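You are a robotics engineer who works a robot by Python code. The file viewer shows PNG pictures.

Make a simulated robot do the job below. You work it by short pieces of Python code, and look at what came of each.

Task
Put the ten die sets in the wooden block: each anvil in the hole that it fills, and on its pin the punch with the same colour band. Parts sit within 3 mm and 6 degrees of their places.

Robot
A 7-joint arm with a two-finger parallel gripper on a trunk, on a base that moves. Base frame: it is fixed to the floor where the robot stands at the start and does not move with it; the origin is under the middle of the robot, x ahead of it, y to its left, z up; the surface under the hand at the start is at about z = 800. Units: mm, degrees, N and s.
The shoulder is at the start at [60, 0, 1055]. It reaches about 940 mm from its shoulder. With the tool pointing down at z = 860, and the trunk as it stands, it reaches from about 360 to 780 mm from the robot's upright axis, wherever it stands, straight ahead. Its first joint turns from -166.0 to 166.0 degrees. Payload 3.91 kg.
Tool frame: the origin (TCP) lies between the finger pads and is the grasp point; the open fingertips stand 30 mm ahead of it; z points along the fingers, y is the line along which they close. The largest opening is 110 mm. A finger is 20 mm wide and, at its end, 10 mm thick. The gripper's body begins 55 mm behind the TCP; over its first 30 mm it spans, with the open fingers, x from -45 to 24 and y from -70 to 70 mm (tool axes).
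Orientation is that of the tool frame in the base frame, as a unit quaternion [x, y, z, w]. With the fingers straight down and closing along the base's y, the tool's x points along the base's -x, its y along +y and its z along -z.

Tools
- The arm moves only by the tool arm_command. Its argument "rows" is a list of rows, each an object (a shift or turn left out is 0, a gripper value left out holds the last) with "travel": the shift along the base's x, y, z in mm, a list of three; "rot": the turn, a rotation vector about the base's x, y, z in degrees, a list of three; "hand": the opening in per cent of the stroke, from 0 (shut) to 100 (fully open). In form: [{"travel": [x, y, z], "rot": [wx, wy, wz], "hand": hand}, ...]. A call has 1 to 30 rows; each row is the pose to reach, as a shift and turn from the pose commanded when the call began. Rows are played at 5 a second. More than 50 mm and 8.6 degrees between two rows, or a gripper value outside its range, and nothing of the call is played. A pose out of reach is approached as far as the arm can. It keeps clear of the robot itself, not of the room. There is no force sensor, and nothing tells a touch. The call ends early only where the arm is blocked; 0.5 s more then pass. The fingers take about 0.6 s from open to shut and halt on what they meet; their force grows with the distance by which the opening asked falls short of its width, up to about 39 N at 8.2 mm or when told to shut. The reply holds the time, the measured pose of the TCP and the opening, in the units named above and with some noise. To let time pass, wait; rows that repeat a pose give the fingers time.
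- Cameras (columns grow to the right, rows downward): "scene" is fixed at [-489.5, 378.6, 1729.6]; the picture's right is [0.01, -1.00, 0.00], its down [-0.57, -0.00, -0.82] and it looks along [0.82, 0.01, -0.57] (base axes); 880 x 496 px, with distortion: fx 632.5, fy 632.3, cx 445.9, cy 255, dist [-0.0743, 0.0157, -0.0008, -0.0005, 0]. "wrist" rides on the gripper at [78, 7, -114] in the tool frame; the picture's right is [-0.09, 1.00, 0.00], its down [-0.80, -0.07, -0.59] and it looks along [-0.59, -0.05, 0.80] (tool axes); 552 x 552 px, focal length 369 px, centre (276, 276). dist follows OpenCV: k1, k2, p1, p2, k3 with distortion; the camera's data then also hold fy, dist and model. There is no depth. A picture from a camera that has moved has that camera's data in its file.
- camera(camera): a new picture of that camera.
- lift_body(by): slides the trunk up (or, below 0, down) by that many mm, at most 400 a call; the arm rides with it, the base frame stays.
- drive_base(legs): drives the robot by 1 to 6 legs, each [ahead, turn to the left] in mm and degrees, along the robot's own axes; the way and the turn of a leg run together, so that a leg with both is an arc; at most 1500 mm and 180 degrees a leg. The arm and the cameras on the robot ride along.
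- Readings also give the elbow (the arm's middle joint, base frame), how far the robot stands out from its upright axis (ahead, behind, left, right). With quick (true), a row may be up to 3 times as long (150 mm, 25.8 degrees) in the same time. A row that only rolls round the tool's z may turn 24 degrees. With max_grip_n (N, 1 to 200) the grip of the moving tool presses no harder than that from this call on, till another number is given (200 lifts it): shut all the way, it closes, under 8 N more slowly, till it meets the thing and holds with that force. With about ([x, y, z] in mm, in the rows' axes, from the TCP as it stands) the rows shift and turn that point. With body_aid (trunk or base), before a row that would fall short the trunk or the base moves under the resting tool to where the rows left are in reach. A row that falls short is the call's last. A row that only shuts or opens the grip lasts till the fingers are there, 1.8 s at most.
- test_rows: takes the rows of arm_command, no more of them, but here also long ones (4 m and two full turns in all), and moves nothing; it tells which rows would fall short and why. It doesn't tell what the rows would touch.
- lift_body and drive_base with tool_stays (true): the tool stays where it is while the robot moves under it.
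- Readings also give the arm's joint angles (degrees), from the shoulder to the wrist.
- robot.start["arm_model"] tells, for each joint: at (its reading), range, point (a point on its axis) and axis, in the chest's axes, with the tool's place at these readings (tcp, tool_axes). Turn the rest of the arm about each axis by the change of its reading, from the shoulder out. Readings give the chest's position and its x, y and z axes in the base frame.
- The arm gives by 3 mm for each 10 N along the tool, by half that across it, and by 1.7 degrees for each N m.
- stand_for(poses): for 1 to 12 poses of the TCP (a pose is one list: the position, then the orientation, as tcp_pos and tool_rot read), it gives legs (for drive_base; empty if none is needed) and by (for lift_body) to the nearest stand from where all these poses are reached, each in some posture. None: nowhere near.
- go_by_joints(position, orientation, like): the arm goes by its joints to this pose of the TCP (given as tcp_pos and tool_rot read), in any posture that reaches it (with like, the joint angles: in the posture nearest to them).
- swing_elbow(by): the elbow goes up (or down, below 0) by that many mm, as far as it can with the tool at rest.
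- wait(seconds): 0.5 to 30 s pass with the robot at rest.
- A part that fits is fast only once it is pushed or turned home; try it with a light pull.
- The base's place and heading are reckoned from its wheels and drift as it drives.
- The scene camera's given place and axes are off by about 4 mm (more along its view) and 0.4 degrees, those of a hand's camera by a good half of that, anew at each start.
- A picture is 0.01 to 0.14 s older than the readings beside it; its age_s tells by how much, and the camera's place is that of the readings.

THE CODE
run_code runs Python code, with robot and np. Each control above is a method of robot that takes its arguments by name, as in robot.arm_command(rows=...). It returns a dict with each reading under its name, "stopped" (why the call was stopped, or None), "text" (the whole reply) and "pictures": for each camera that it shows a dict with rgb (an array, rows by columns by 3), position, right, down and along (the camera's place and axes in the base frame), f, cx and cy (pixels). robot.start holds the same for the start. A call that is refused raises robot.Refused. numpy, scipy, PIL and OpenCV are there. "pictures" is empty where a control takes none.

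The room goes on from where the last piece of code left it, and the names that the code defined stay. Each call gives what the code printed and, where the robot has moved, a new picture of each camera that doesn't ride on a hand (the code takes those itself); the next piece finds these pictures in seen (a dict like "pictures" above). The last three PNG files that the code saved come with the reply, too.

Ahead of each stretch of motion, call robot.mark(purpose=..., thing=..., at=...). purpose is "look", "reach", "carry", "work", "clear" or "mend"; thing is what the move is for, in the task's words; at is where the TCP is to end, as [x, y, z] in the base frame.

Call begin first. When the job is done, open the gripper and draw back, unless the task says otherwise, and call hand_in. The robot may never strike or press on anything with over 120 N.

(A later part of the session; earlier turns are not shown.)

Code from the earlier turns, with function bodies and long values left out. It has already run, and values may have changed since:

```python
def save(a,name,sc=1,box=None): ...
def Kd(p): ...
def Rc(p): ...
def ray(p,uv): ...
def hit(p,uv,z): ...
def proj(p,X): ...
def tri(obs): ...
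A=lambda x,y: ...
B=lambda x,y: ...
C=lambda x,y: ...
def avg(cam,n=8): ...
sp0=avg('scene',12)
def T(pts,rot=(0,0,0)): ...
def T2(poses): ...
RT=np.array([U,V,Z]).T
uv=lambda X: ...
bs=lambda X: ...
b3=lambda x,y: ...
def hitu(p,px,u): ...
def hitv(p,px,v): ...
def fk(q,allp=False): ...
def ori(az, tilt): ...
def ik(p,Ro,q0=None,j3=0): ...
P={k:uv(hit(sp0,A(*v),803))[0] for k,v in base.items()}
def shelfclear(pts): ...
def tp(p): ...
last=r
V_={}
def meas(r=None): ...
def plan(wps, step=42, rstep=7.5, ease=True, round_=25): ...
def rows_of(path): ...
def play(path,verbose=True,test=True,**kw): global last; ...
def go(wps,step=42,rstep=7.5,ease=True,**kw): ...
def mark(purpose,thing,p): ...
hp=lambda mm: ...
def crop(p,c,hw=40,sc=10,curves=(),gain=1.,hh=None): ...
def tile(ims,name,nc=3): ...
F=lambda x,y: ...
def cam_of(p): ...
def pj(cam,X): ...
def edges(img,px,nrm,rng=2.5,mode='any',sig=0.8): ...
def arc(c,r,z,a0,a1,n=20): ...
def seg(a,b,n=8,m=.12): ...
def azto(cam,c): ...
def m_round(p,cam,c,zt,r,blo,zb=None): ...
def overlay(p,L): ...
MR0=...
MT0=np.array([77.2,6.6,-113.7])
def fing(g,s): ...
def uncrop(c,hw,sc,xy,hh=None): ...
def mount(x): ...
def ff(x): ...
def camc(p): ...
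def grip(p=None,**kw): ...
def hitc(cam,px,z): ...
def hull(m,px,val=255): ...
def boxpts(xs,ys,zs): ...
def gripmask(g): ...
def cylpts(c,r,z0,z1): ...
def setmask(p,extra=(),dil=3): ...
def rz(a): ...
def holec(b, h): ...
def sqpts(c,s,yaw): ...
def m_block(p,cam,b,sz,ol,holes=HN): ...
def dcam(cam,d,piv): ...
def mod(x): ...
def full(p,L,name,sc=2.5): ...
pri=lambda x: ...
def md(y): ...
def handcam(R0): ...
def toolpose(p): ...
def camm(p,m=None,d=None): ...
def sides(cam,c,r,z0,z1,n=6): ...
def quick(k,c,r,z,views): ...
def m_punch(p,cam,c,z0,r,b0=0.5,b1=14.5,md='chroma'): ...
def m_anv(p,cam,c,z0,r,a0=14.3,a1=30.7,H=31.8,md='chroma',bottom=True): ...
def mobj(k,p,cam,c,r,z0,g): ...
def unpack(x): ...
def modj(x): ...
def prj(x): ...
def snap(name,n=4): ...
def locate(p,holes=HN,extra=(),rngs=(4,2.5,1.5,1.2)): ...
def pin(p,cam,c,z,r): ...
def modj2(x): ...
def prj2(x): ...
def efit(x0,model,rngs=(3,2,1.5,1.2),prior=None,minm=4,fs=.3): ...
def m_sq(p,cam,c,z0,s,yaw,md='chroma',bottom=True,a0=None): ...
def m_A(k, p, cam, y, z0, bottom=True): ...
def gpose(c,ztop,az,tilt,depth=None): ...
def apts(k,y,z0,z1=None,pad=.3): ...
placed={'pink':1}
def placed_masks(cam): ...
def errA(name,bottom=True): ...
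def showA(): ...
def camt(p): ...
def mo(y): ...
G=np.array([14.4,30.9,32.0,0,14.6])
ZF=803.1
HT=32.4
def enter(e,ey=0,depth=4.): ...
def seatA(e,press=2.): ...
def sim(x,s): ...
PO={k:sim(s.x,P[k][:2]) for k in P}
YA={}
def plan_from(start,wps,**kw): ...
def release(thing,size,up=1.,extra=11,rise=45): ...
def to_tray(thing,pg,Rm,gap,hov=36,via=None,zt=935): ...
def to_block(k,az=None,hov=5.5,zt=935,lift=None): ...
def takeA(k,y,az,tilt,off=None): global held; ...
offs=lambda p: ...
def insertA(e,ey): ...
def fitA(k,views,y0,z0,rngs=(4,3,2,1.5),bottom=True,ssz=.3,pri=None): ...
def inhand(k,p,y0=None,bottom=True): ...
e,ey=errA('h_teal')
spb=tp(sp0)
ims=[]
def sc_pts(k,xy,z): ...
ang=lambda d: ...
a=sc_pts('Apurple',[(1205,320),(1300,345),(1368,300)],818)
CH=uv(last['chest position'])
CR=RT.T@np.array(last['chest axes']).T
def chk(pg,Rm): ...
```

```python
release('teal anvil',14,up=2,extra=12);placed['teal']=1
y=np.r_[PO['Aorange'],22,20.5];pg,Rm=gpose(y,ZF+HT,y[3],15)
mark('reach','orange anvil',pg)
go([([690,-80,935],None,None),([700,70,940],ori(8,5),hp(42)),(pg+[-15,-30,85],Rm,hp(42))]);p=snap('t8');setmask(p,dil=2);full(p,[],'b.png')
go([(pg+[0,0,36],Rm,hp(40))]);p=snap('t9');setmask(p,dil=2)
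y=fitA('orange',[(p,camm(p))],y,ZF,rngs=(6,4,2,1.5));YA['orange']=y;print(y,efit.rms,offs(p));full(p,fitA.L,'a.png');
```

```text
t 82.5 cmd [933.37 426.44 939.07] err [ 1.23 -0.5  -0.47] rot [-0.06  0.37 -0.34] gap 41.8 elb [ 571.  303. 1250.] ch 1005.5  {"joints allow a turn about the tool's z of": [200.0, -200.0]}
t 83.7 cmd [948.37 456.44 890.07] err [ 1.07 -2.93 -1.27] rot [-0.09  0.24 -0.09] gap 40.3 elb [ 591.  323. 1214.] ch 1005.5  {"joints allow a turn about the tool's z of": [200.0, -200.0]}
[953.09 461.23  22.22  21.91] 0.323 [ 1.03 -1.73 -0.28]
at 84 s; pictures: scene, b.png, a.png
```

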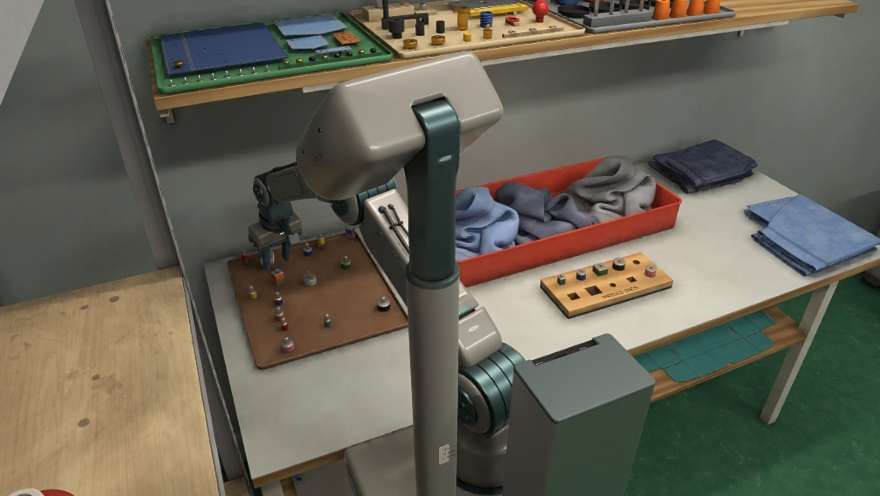

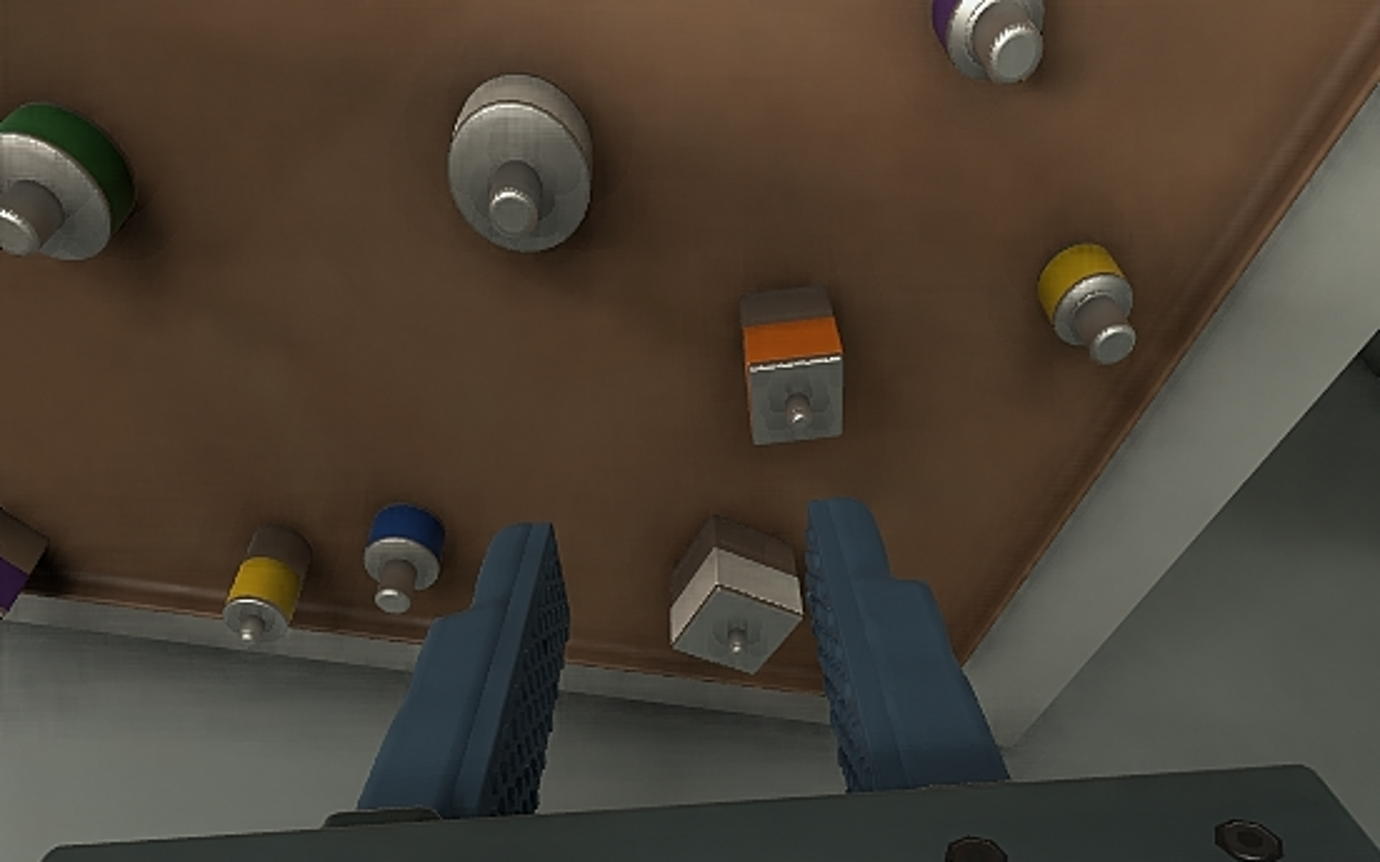

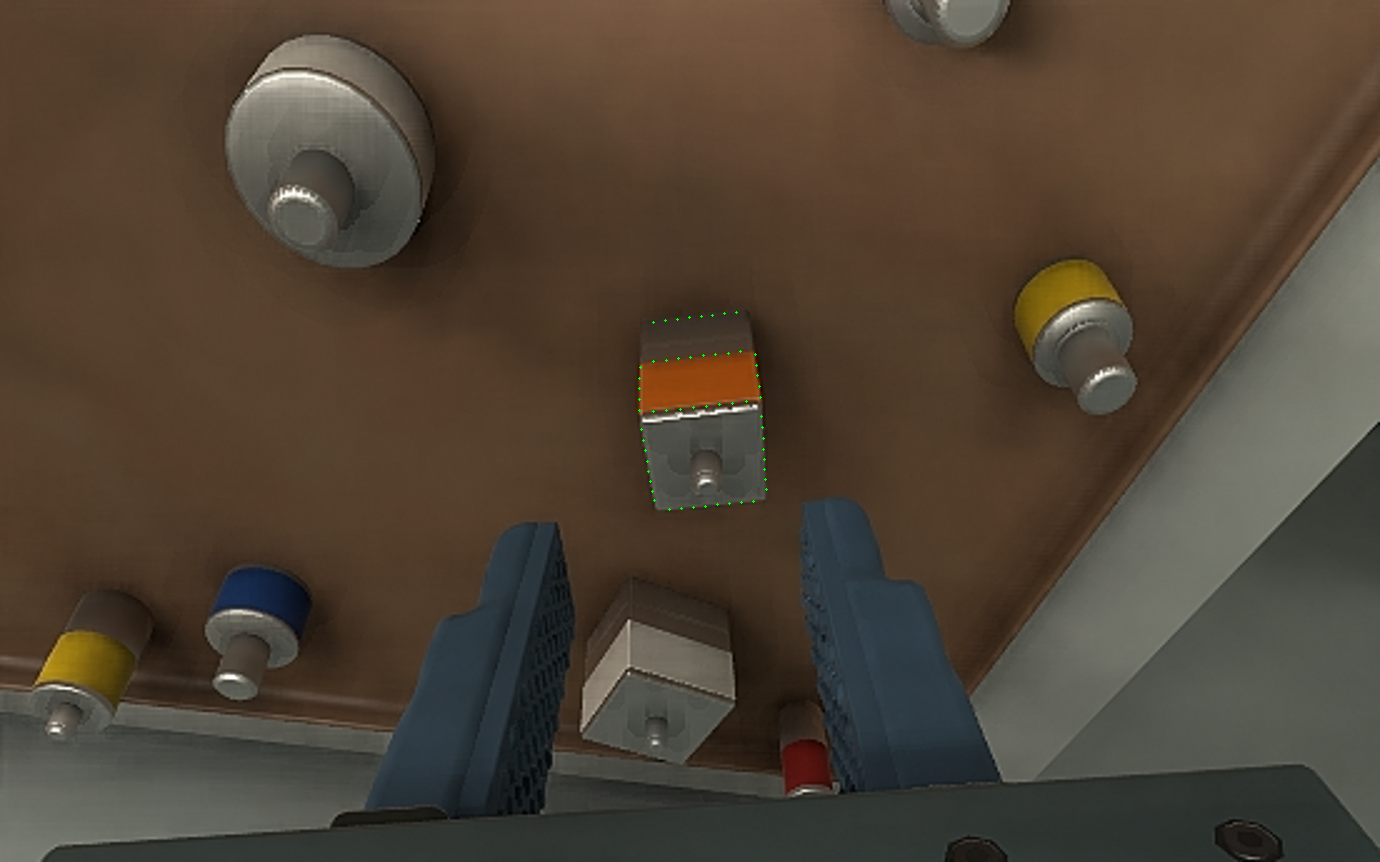

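```python
print('back edge',hitc(camm(V_['t8']),[F(0,620),F(400,672),F(820,722),F(1005,748)],799.8))
vs=[(V_[k],camm(V_[k])) for k in('t8','t9')];ims=[]
YA['white']=fitA('white',vs,[*PO['Awhite'],30,-14.5],ZF,rngs=(5,3,2,1.5));print(YA['white'],efit.rms);ims+=[crop(q,pj(c,[*YA['white'][:2],818]),42,5,overlay(q,fitA.L),1.5) for q,c in vs]
YA['yellow']=fitA('yellow',vs,[*PO['Ayellow'],18,0],ZF,rngs=(5,3,2,1.5));print(YA['yellow'],efit.rms);ims+=[crop(q,pj(c,[*YA['yellow'][:2],818]),42,5,overlay(q,fitA.L),1.5) for q,c in vs]
YA['red']=fitA('red',vs[1:],[*PO['Ared'],14,0],ZF,rngs=(5,3,2,1.5));print(YA['red'],efit.rms);ims+=[crop(q,pj(c,[*YA['red'][:2],818]),42,5,overlay(q,fitA.L),1.5) for q,c in vs[1:]]
tile(ims,'c.png')
takeA('orange',y,21.7,15,offs(p)*.5)
to_block('orange');e,ey=errA('h_orange');showA()
```

```text
back edge [[1126.09  231.98  799.8 ]
 [1122.25  367.94  799.8 ]
 [1114.42  536.64  799.8 ]
 [1113.2   622.57  799.8 ]]
[1035.15  472.27   30.26  -11.83] 0.67
[1064.33  329.69   18.05    0.  ] 0.719
[1064.21  526.15   14.1     0.  ] 0.24
t 85.3 cmd [947.68 460.15 854.21] err [ 2.   -2.06 -2.41] rot [-0.21  0.3  -0.27] gap 21.6 elb [ 601.  325. 1199.] ch 1005.5  {"joints allow a turn about the tool's z of": [200.0, -200.0]}
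in hand [ 3.37  1.3  22.17 21.59] -49.808206177013176 0.575 37
t 90.1 cmd [ 618.21 -154.42  877.25] err [ 0.31 -0.35 -0.25] rot [-0.19  0.1   0.16] gap 21.6 elb [ 416.   50. 1319.] ch 1005.5  {"joints allow a turn about the tool's z of": [280.0, -170.0]}
y [ 3.08  1.16 22.23 21.27] 0.62 | d [-0.15  0.53 -0.09 -0.02  0.02 -0.1 ] 0.195 86 | true-cmd [-0.11  0.19 -0.26] 
 bottom-hole [-0.5   0.13  5.23] yaw err -0.2 lean [-0.09 -0.23]
at 90 s; pictures: scene, c.png, b.png, a.png
```

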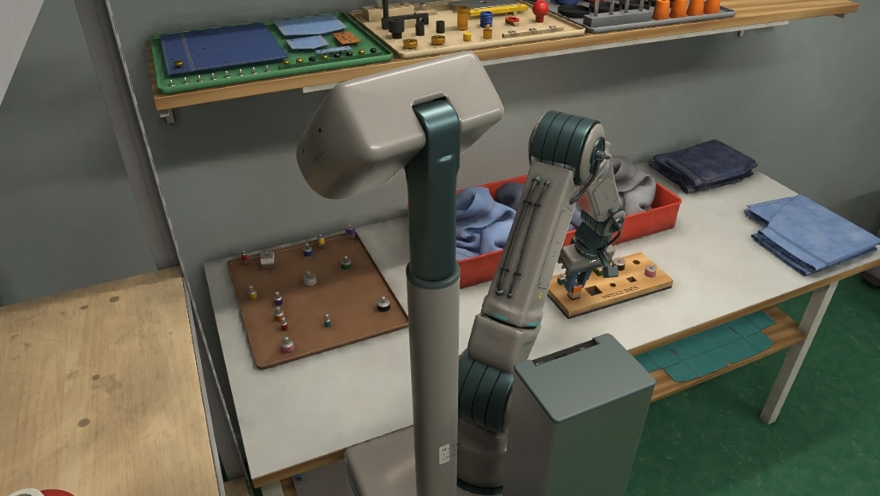

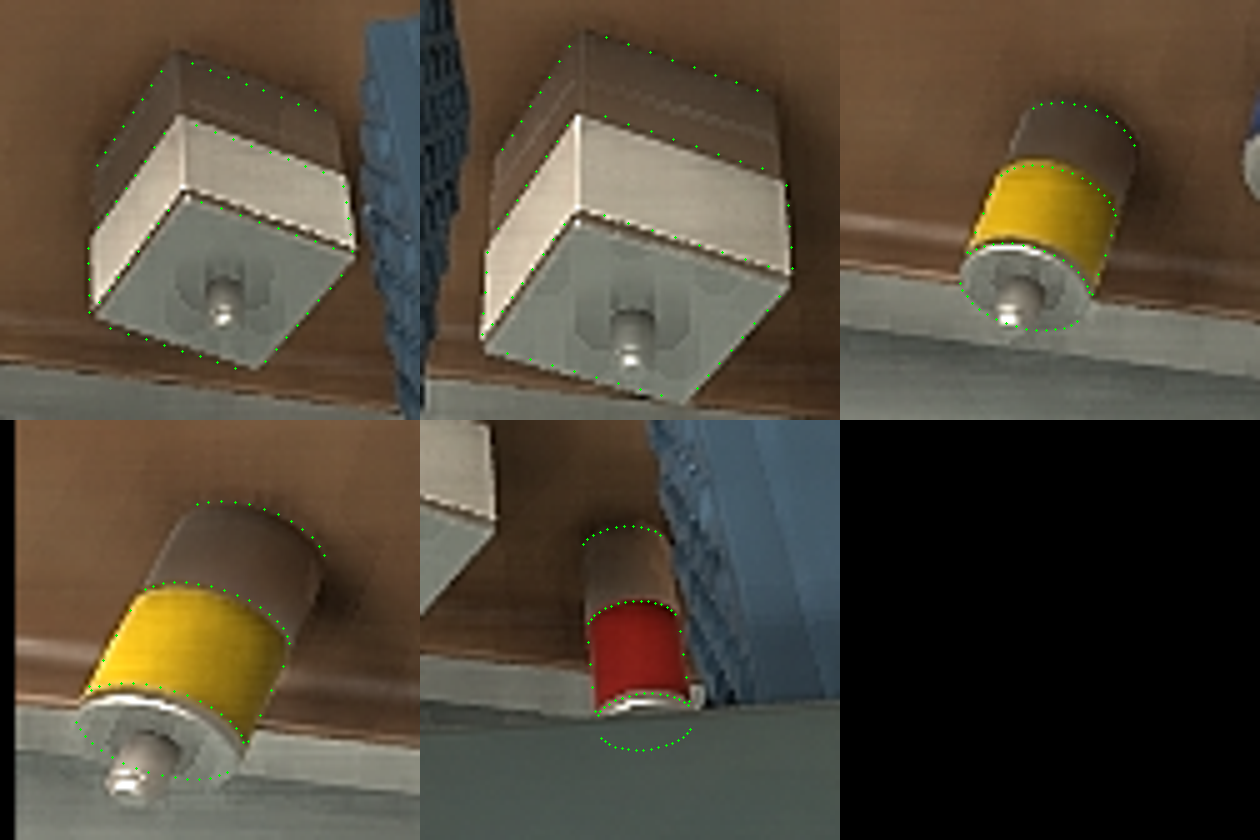

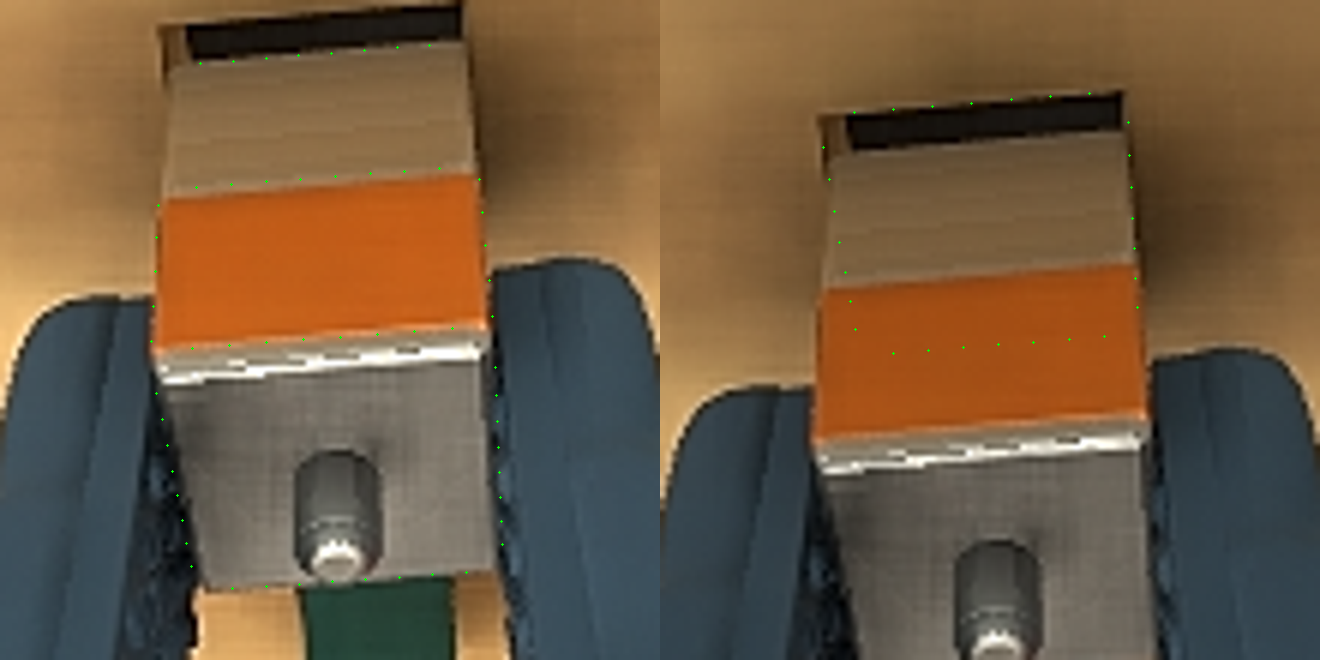

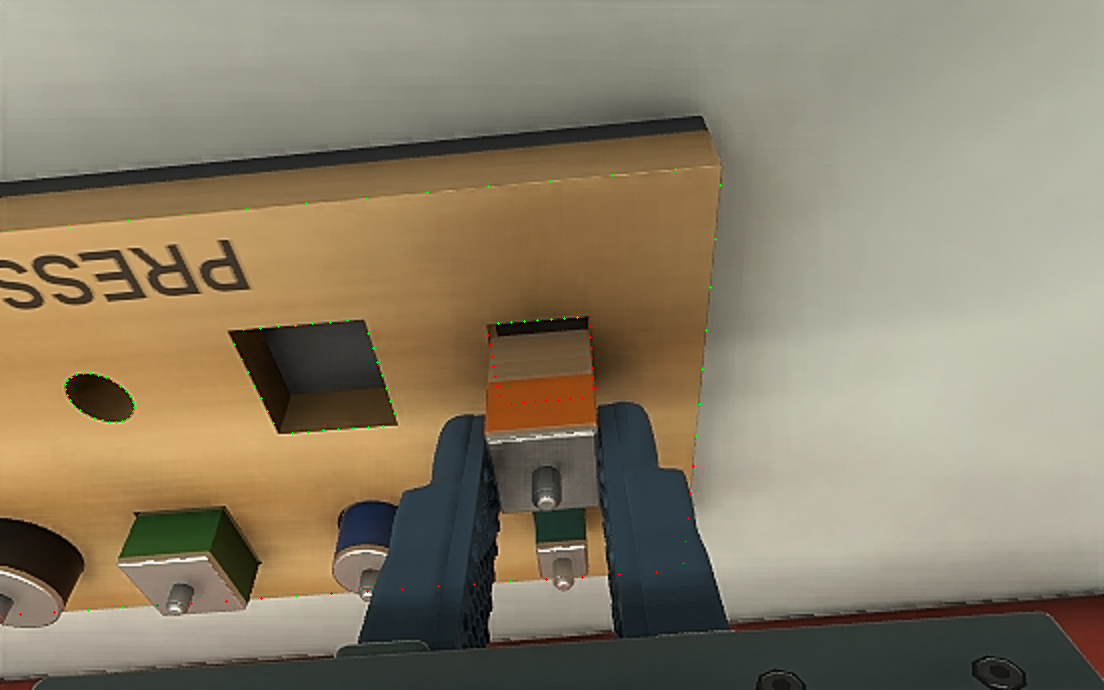

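```python
e2=e.copy();e2[0]+=.4;print(insertA(e2,ey))
```

```text
t 91.1 cmd [ 618.14 -154.51  868.14] err [ 1.18 -1.92 -0.04] rot [-0.12 -0.14  0.17] gap 21.6 elb [ 418.   45. 1318.] ch 1005.5  {"joints allow a turn about the tool's z of": [280.0, -170.0]}
y [ 3.19  1.23 21.92 21.4 ] 0.661 | d [-0.9   1.3  -0.47  0.05  0.08 -0.08] 0.198 77 | true-cmd [-0.19  0.24 -0.64] 
 bottom-hole [-0.4   0.15 -4.25] yaw err -0.08 lean [-0.04 -0.37]
t 91.8 cmd [ 618.38 -154.6   856.  ] err [-0.69 -1.56  2.4 ] rot [-0.17  0.1   0.05] gap 21.6 elb [ 425.   36. 1313.] ch 1005.6  {"joints allow a turn about the tool's z of": [280.0, -170.0]}
y [ 3.36  1.32 22.12 21.09] 0.678 | d [-0.07  0.92 -0.37 -0.02 -0.03 -0.11] 0.24 76 | true-cmd [-0.24  0.16  1.35] 
 bottom-hole [ -0.1   -0.02 -14.41] yaw err -0.44 lean [-0.07 -0.27]
True
at 92 s; pictures: scene, b.png, a.png
```

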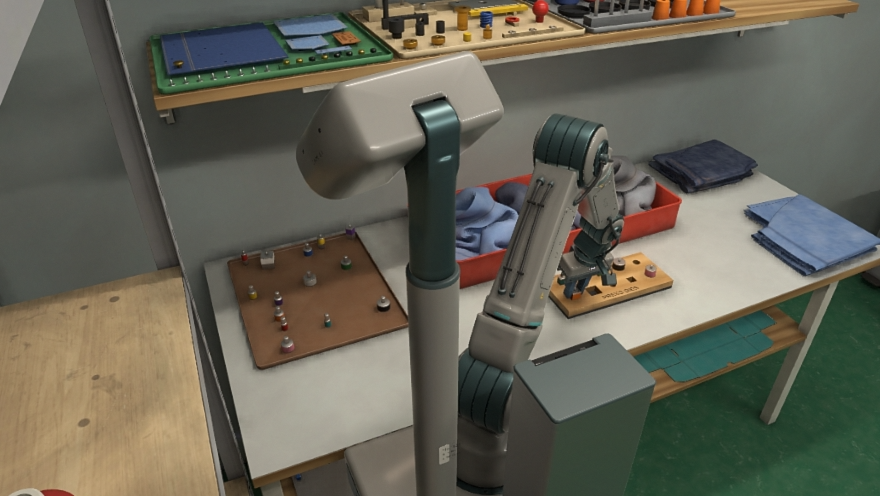

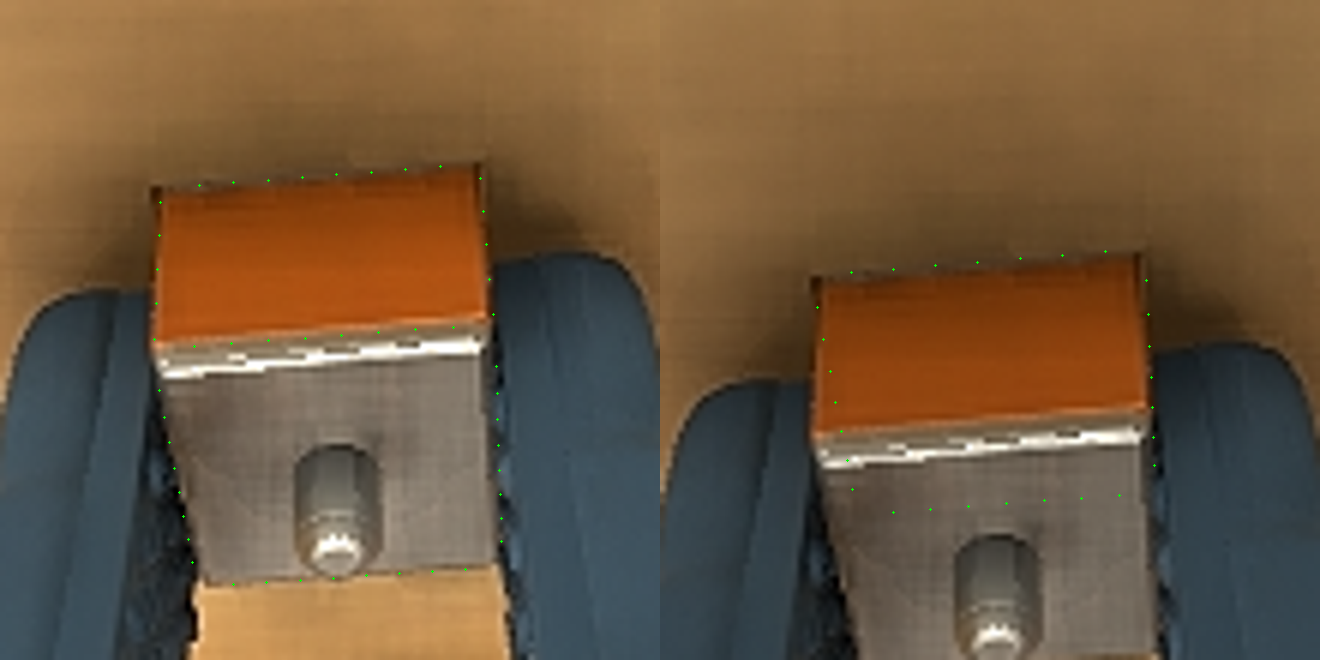

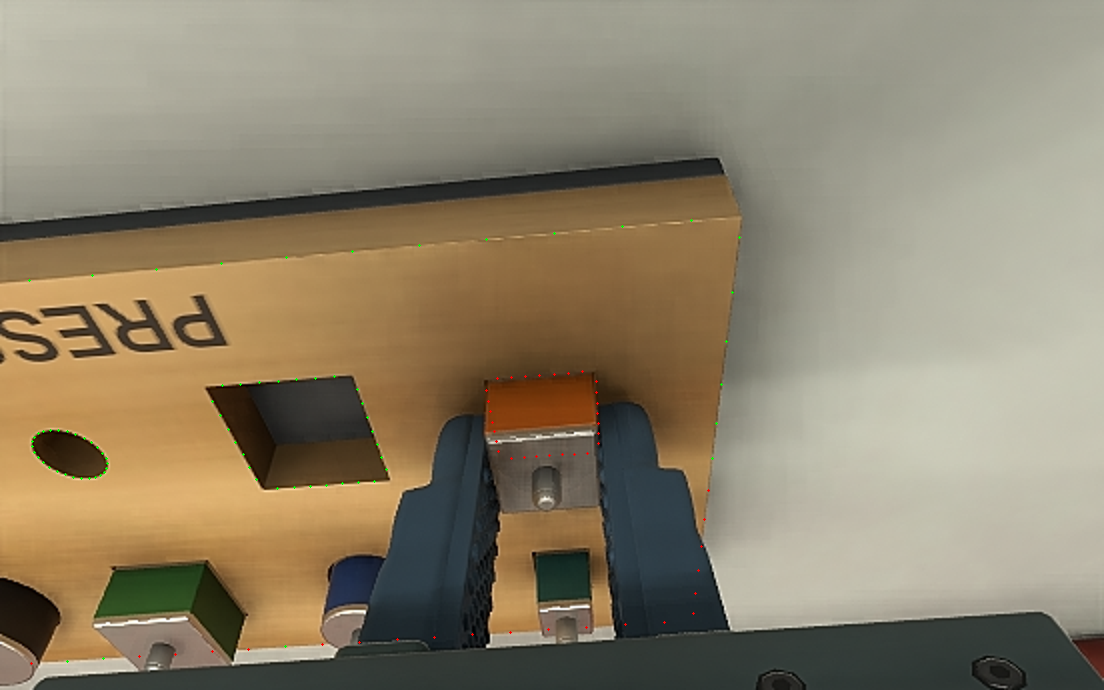

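```python
E=np.array([[p['true'][0]-p['cmd']['p'],p['true'][0]-p['tcp'][0],p['true'][0]-(p['position']-p['tool'][1]@MT0)] for k,p in V_.items() if 'true' in p and k[0] in 'hir'])
print(E.mean(0),E.std(0))
def toolpose(p):
    Rt=Rc(p)@MR0.T;pc=p['position']-Rt@MT0
    return .27*pc+.23*p['tcp'][0]+.5*p['cmd']['p'],Rt
release('orange anvil',22,up=1.5,extra=12);placed['orange']=1
y=YA['white'];pg,Rm=gpose(y,ZF+HT,y[3],22)
to_tray('white anvil',pg,Rm,46);p=snap('t10');setmask(p,dil=2)
y=fitA('white',[(p,camm(p))],y,ZF);YA['white']=y;print(y,efit.rms,offs(p));full(p,fitA.L,'a.png');
```

```text
[[ 0.28  0.03 -0.28]
 [-0.24  0.58 -0.02]
 [ 0.04  0.54 -0.28]] [[0.66 0.58 0.72]
 [0.77 0.76 0.4 ]
 [0.62 0.45 0.54]]
t 97.9 cmd [1027.74  473.82  889.56] err [-0.9  -0.34 -1.06] rot [-0.12  0.03 -0.25] gap 45.3 elb [ 623.  369. 1113.] ch 1005.5  {"joints allow a turn about the tool's z of": [150.0, -220.0]}
[1034.71  471.07   30.3   -11.85] 0.373 [-0.11 -0.26 -0.1 ]
at 98 s; pictures: scene, a.png
```

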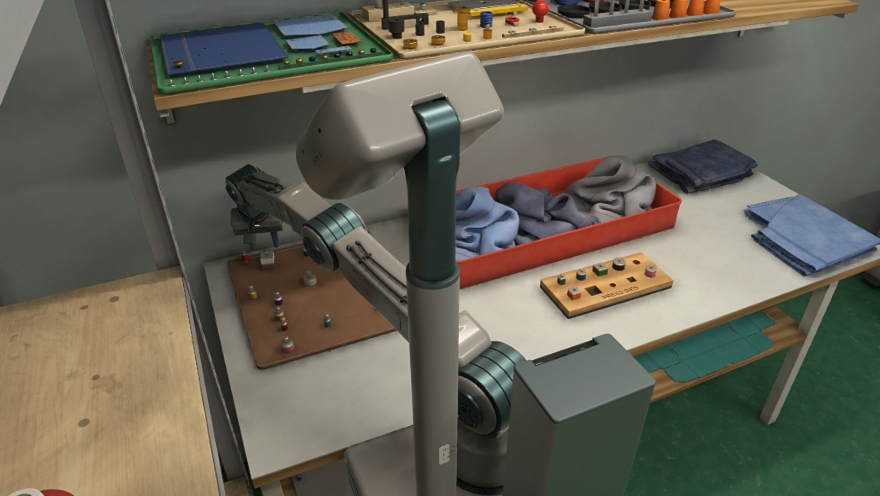

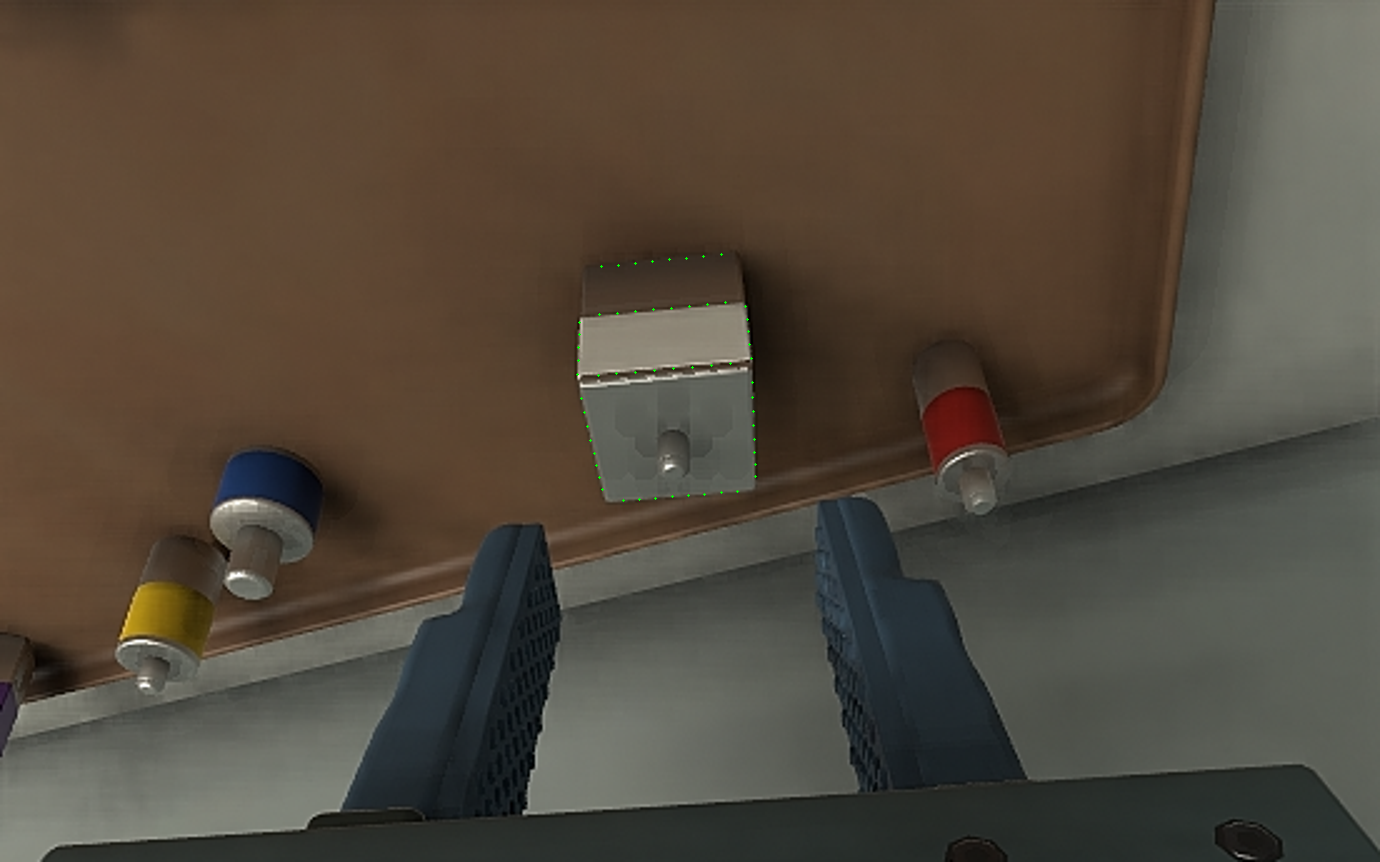

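```python
def toolpose(p):
    Rt=Rc(p)@MR0.T;pc=p['position']-Rt@MT0
    return .36*pc+.3*p['tcp'][0]+.34*p['cmd']['p'],Rt
G[0]=14.8
YA['red']=fitA('red',[(p,camm(p))],YA['red'],ZF);print(YA['red'])
takeA('white',y,-11.8,22,offs(p)*.5)
to_block('white');e,ey=errA('h_white');showA()
```

```text
[1062.73  524.73   14.54    0.  ]
t 99.4 cmd [1027.35  472.75  853.61] err [-0.09  1.2  -1.11] rot [-0.2   0.05 -0.42] gap 29.8 elb [ 624.  373. 1102.] ch 1005.5  {"joints allow a turn about the tool's z of": [150.0, -220.0]}
in hand [  7.29  -1.67  30.31 -11.9 ] -49.388302890923455 0.478 37
t 104.7 cmd [ 615.39 -208.63  876.86] err [0.83 0.22 0.44] rot [0.1  0.16 0.1 ] gap 29.8 elb [ 394.    6. 1304.] ch 1005.2  {"joints allow a turn about the tool's z of": [280.0, -160.0]}
y [  7.15  -1.62  30.11 -12.02] 0.616 | d [-0.38  0.19 -0.67 -0.   -0.02 -0.09] 0.172 117 | true-cmd [-0.03  0.84 -0.54] 
 bottom-hole [-0.33  0.98  4.93] yaw err 0.14 lean [0.18 0.26]
at 105 s; pictures: scene, b.png, a.png
```

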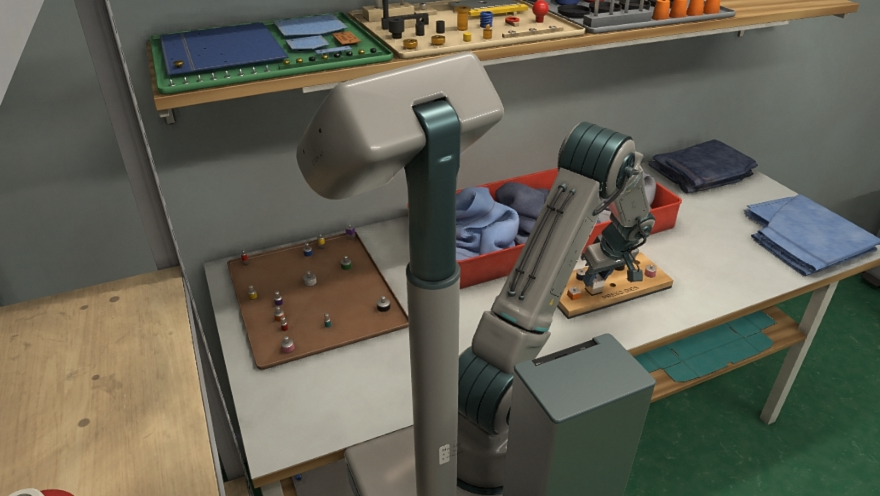

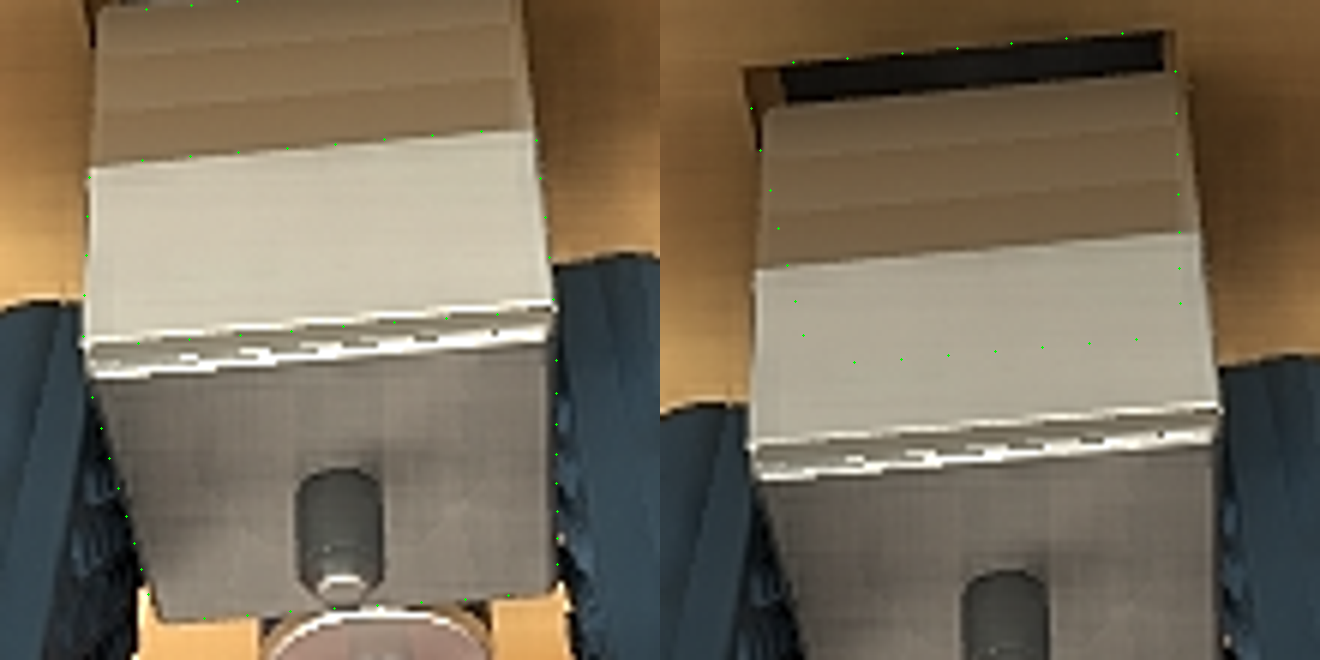

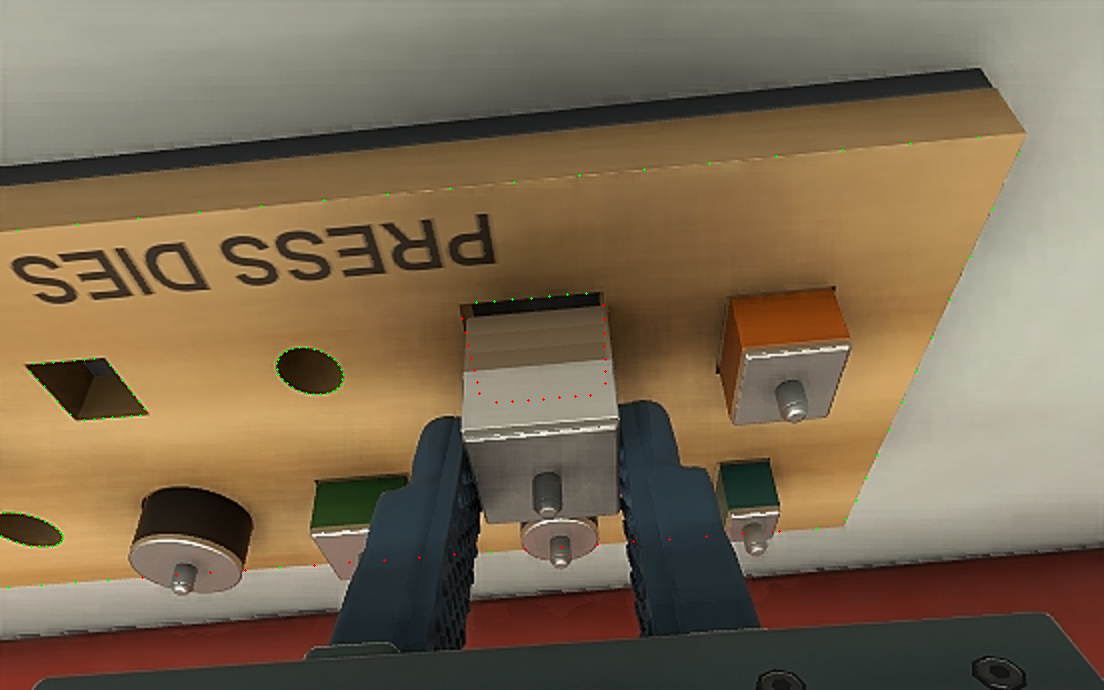

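```python
print(insertA(e,ey))
```

```text
t 105.7 cmd [ 615.59 -209.32  867.91] err [ 0.91 -0.96 -0.31] rot [0.1  0.16 0.1 ] gap 29.8 elb [ 396.    1. 1298.] ch 1005.2  {"joints allow a turn about the tool's z of": [280.0, -160.0]}
y [  7.33  -1.62  30.24 -11.9 ] 0.516 | d [-0.11  0.87 -0.37  0.06 -0.01 -0.13] 0.196 105 | true-cmd [ 0.37  0.44 -0.61] 
 bottom-hole [ 0.44  0.01 -4.09] yaw err 0.33 lean [0.26 0.26]
t 106.5 cmd [ 615.33 -209.32  855.6 ] err [ 1.69 -1.51  1.5 ] rot [0.08 0.05 0.09] gap 29.8 elb [ 399.   -6. 1295.] ch 1005.3  {"joints allow a turn about the tool's z of": [280.0, -160.0]}
y [  7.24  -1.6   30.17 -12.01] 0.44 | d [-0.43  0.51 -0.23 -0.01  0.01 -0.12] 0.175 100 | true-cmd [0.48 0.11 0.79] 
 bottom-hole [  0.32  -0.34 -14.97] yaw err 0.28 lean [0.23 0.11]
True
at 107 s; pictures: scene, b.png, a.png
```

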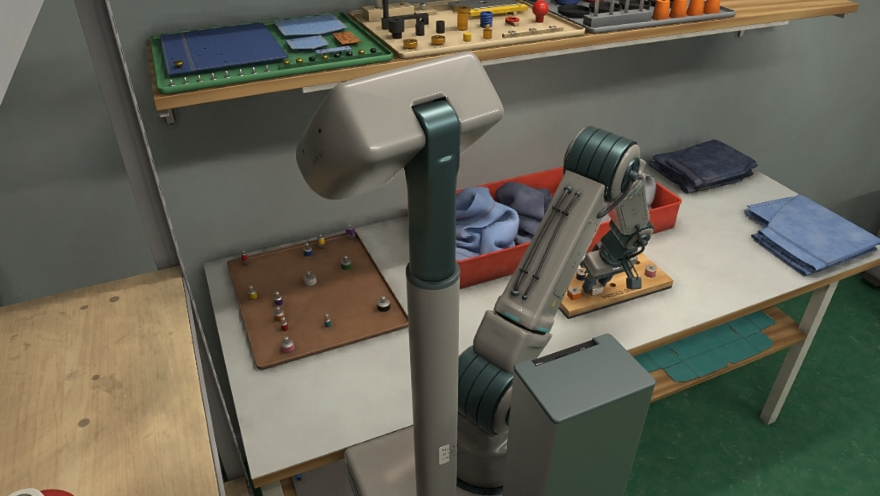

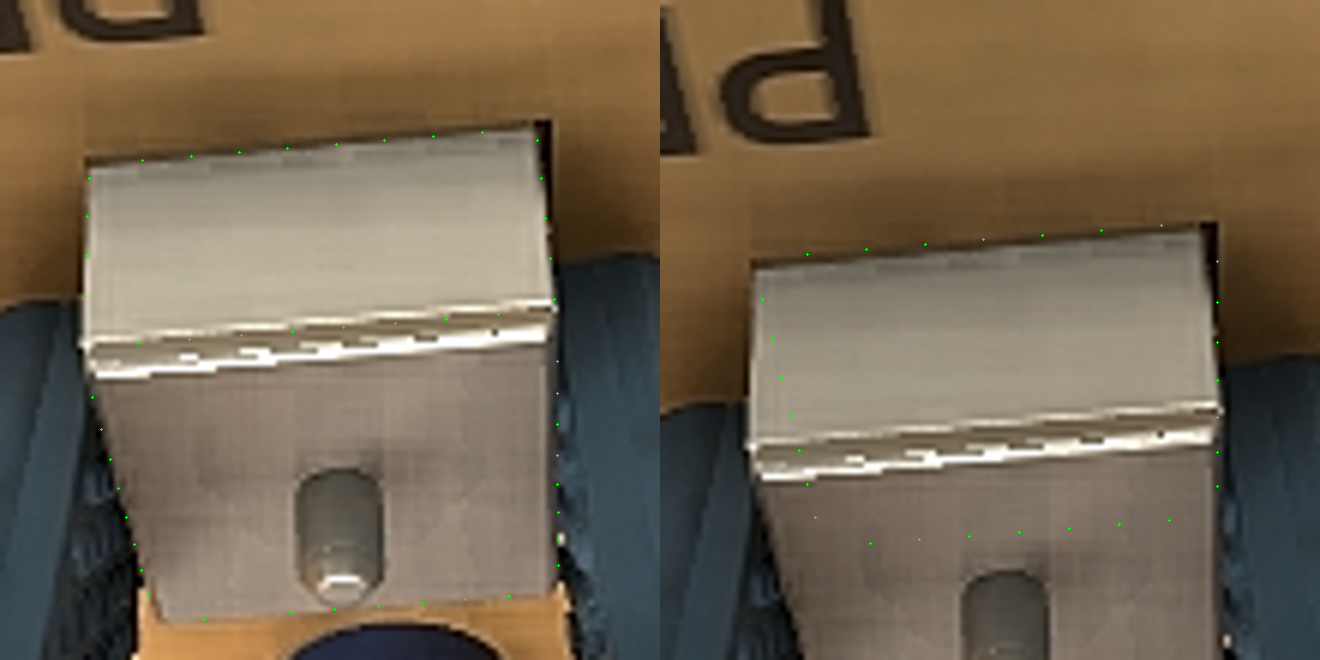

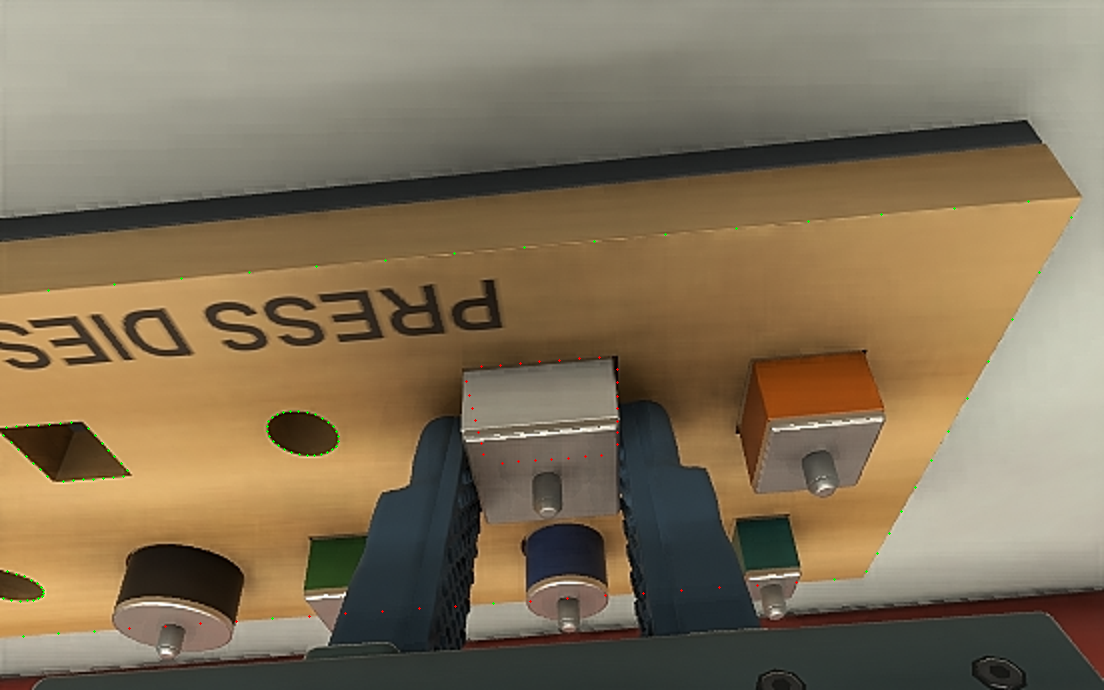

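```python
release('white anvil',30,up=1.5,extra=10);placed['white']=1
y=YA['yellow'];pg,Rm=gpose(y,ZF+HT,-15,22)
to_tray('yellow anvil',pg,Rm,32);p=snap('t11');setmask(p,dil=2)
y=fitA('yellow',[(p,camm(p))],y,ZF);YA['yellow']=y;print(y,efit.rms,offs(p));full(p,fitA.L,'a.png');
```

```text
t 112.4 cmd [1057.02  331.65  889.56] err [ 0.53  0.65 -1.96] rot [0.13 0.11 0.03] gap 31.7 elb [ 639.  302. 1132.] ch 1005.2  {"joints allow a turn about the tool's z of": [160.0, -210.0]}
[1062.51  329.76   18.61    0.  ] 0.284 [ 0.59  0.33 -1.09]
at 112 s; pictures: scene, a.png
```

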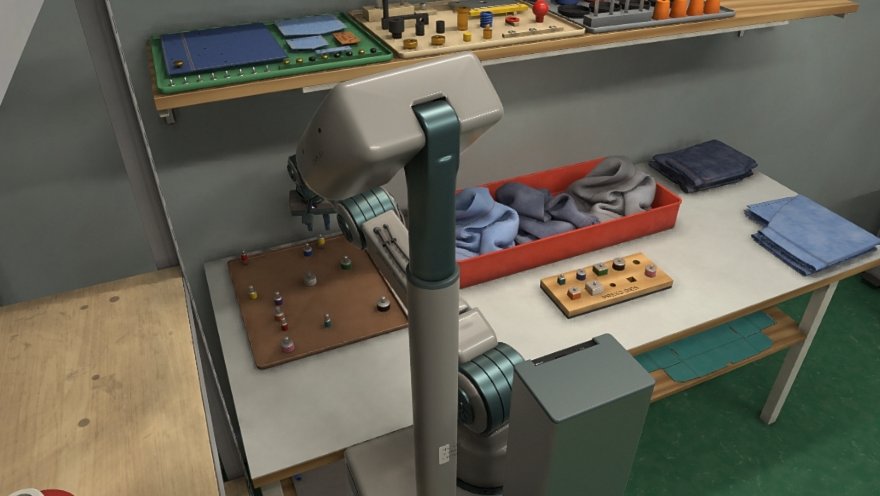

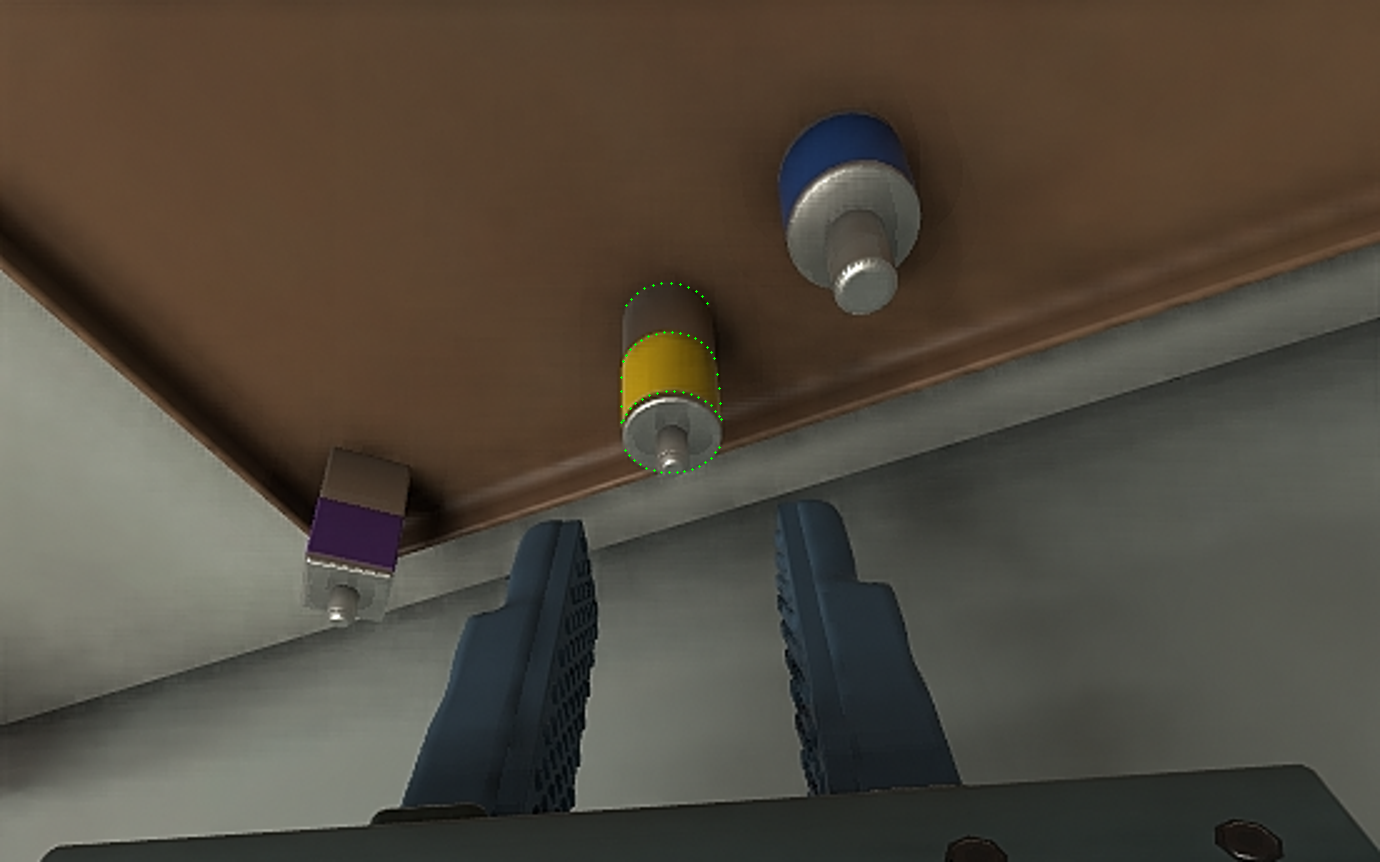

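```python
cam=camm(p);a=hitc(cam,[F(320,497),F(404,516)],ZF+14.8);yw=ang(a[1]-a[0])-90;print(a,yw)
c=a.mean(0)[:2]+9*np.array([np.cos(np.radians(yw)),np.sin(np.radians(yw))])
YA['purple']=fitA('purple',[(p,cam)],[*c,18,yw],ZF);print(YA['purple'],efit.rms);tile([crop(p,pj(cam,[*c,820]),45,7,overlay(p,fitA.L),1.5)],'c.png')
print('back edge',hitc(cam,[F(0,724),F(330,630),F(700,520),F(1378,320)],799.8))
takeA('yellow',y,-15,22,offs(p)*.7)
to_block('yellow',az=-12);e,ey=errA('h_yellow');showA()
```

```text
[[1065.8   245.87  817.9 ]
 [1077.76  259.36  817.9 ]] -41.55792441300188
[1078.63  246.72   18.09  -39.61] 0.572
back edge [[1130.96   59.58  799.8 ]
 [1127.7   196.92  799.8 ]
 [1123.2   315.89  799.8 ]
 [1117.83  470.12  799.8 ]]
t 113.8 cmd [1054.78  331.49  854.32] err [ 0.75 -0.06 -0.72] rot [0.08 0.01 0.14] gap 16.7 elb [ 644.  307. 1125.] ch 1005.2  {"joints allow a turn about the tool's z of": [160.0, -210.0]}
in hand [ 7.37 -1.94 18.65  0.  ] -50.43590735341013 0.315 47
t 119.3 cmd [ 671.59 -368.7   877.89] err [-0.18 -0.59 -0.69] rot [ 0.11 -0.31  0.1 ] gap 16.7 elb [ 443.  -68. 1205.] ch 1005.2  {"joints allow a turn about the tool's z of": [250.0, -150.0]}
y [ 7.25 -1.93 18.58  0.  ] 0.36 | d [-0.2  -0.22 -0.4  -0.04  0.01  0.04] 0.158 38 | true-cmd [-0.04 -0.83 -1.19] 
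 bottom-hole [ 0.09 -0.66  4.34] yaw err 0 lean [ 0.03 -0.37]
at 119 s; pictures: scene, c.png, b.png, a.png
```

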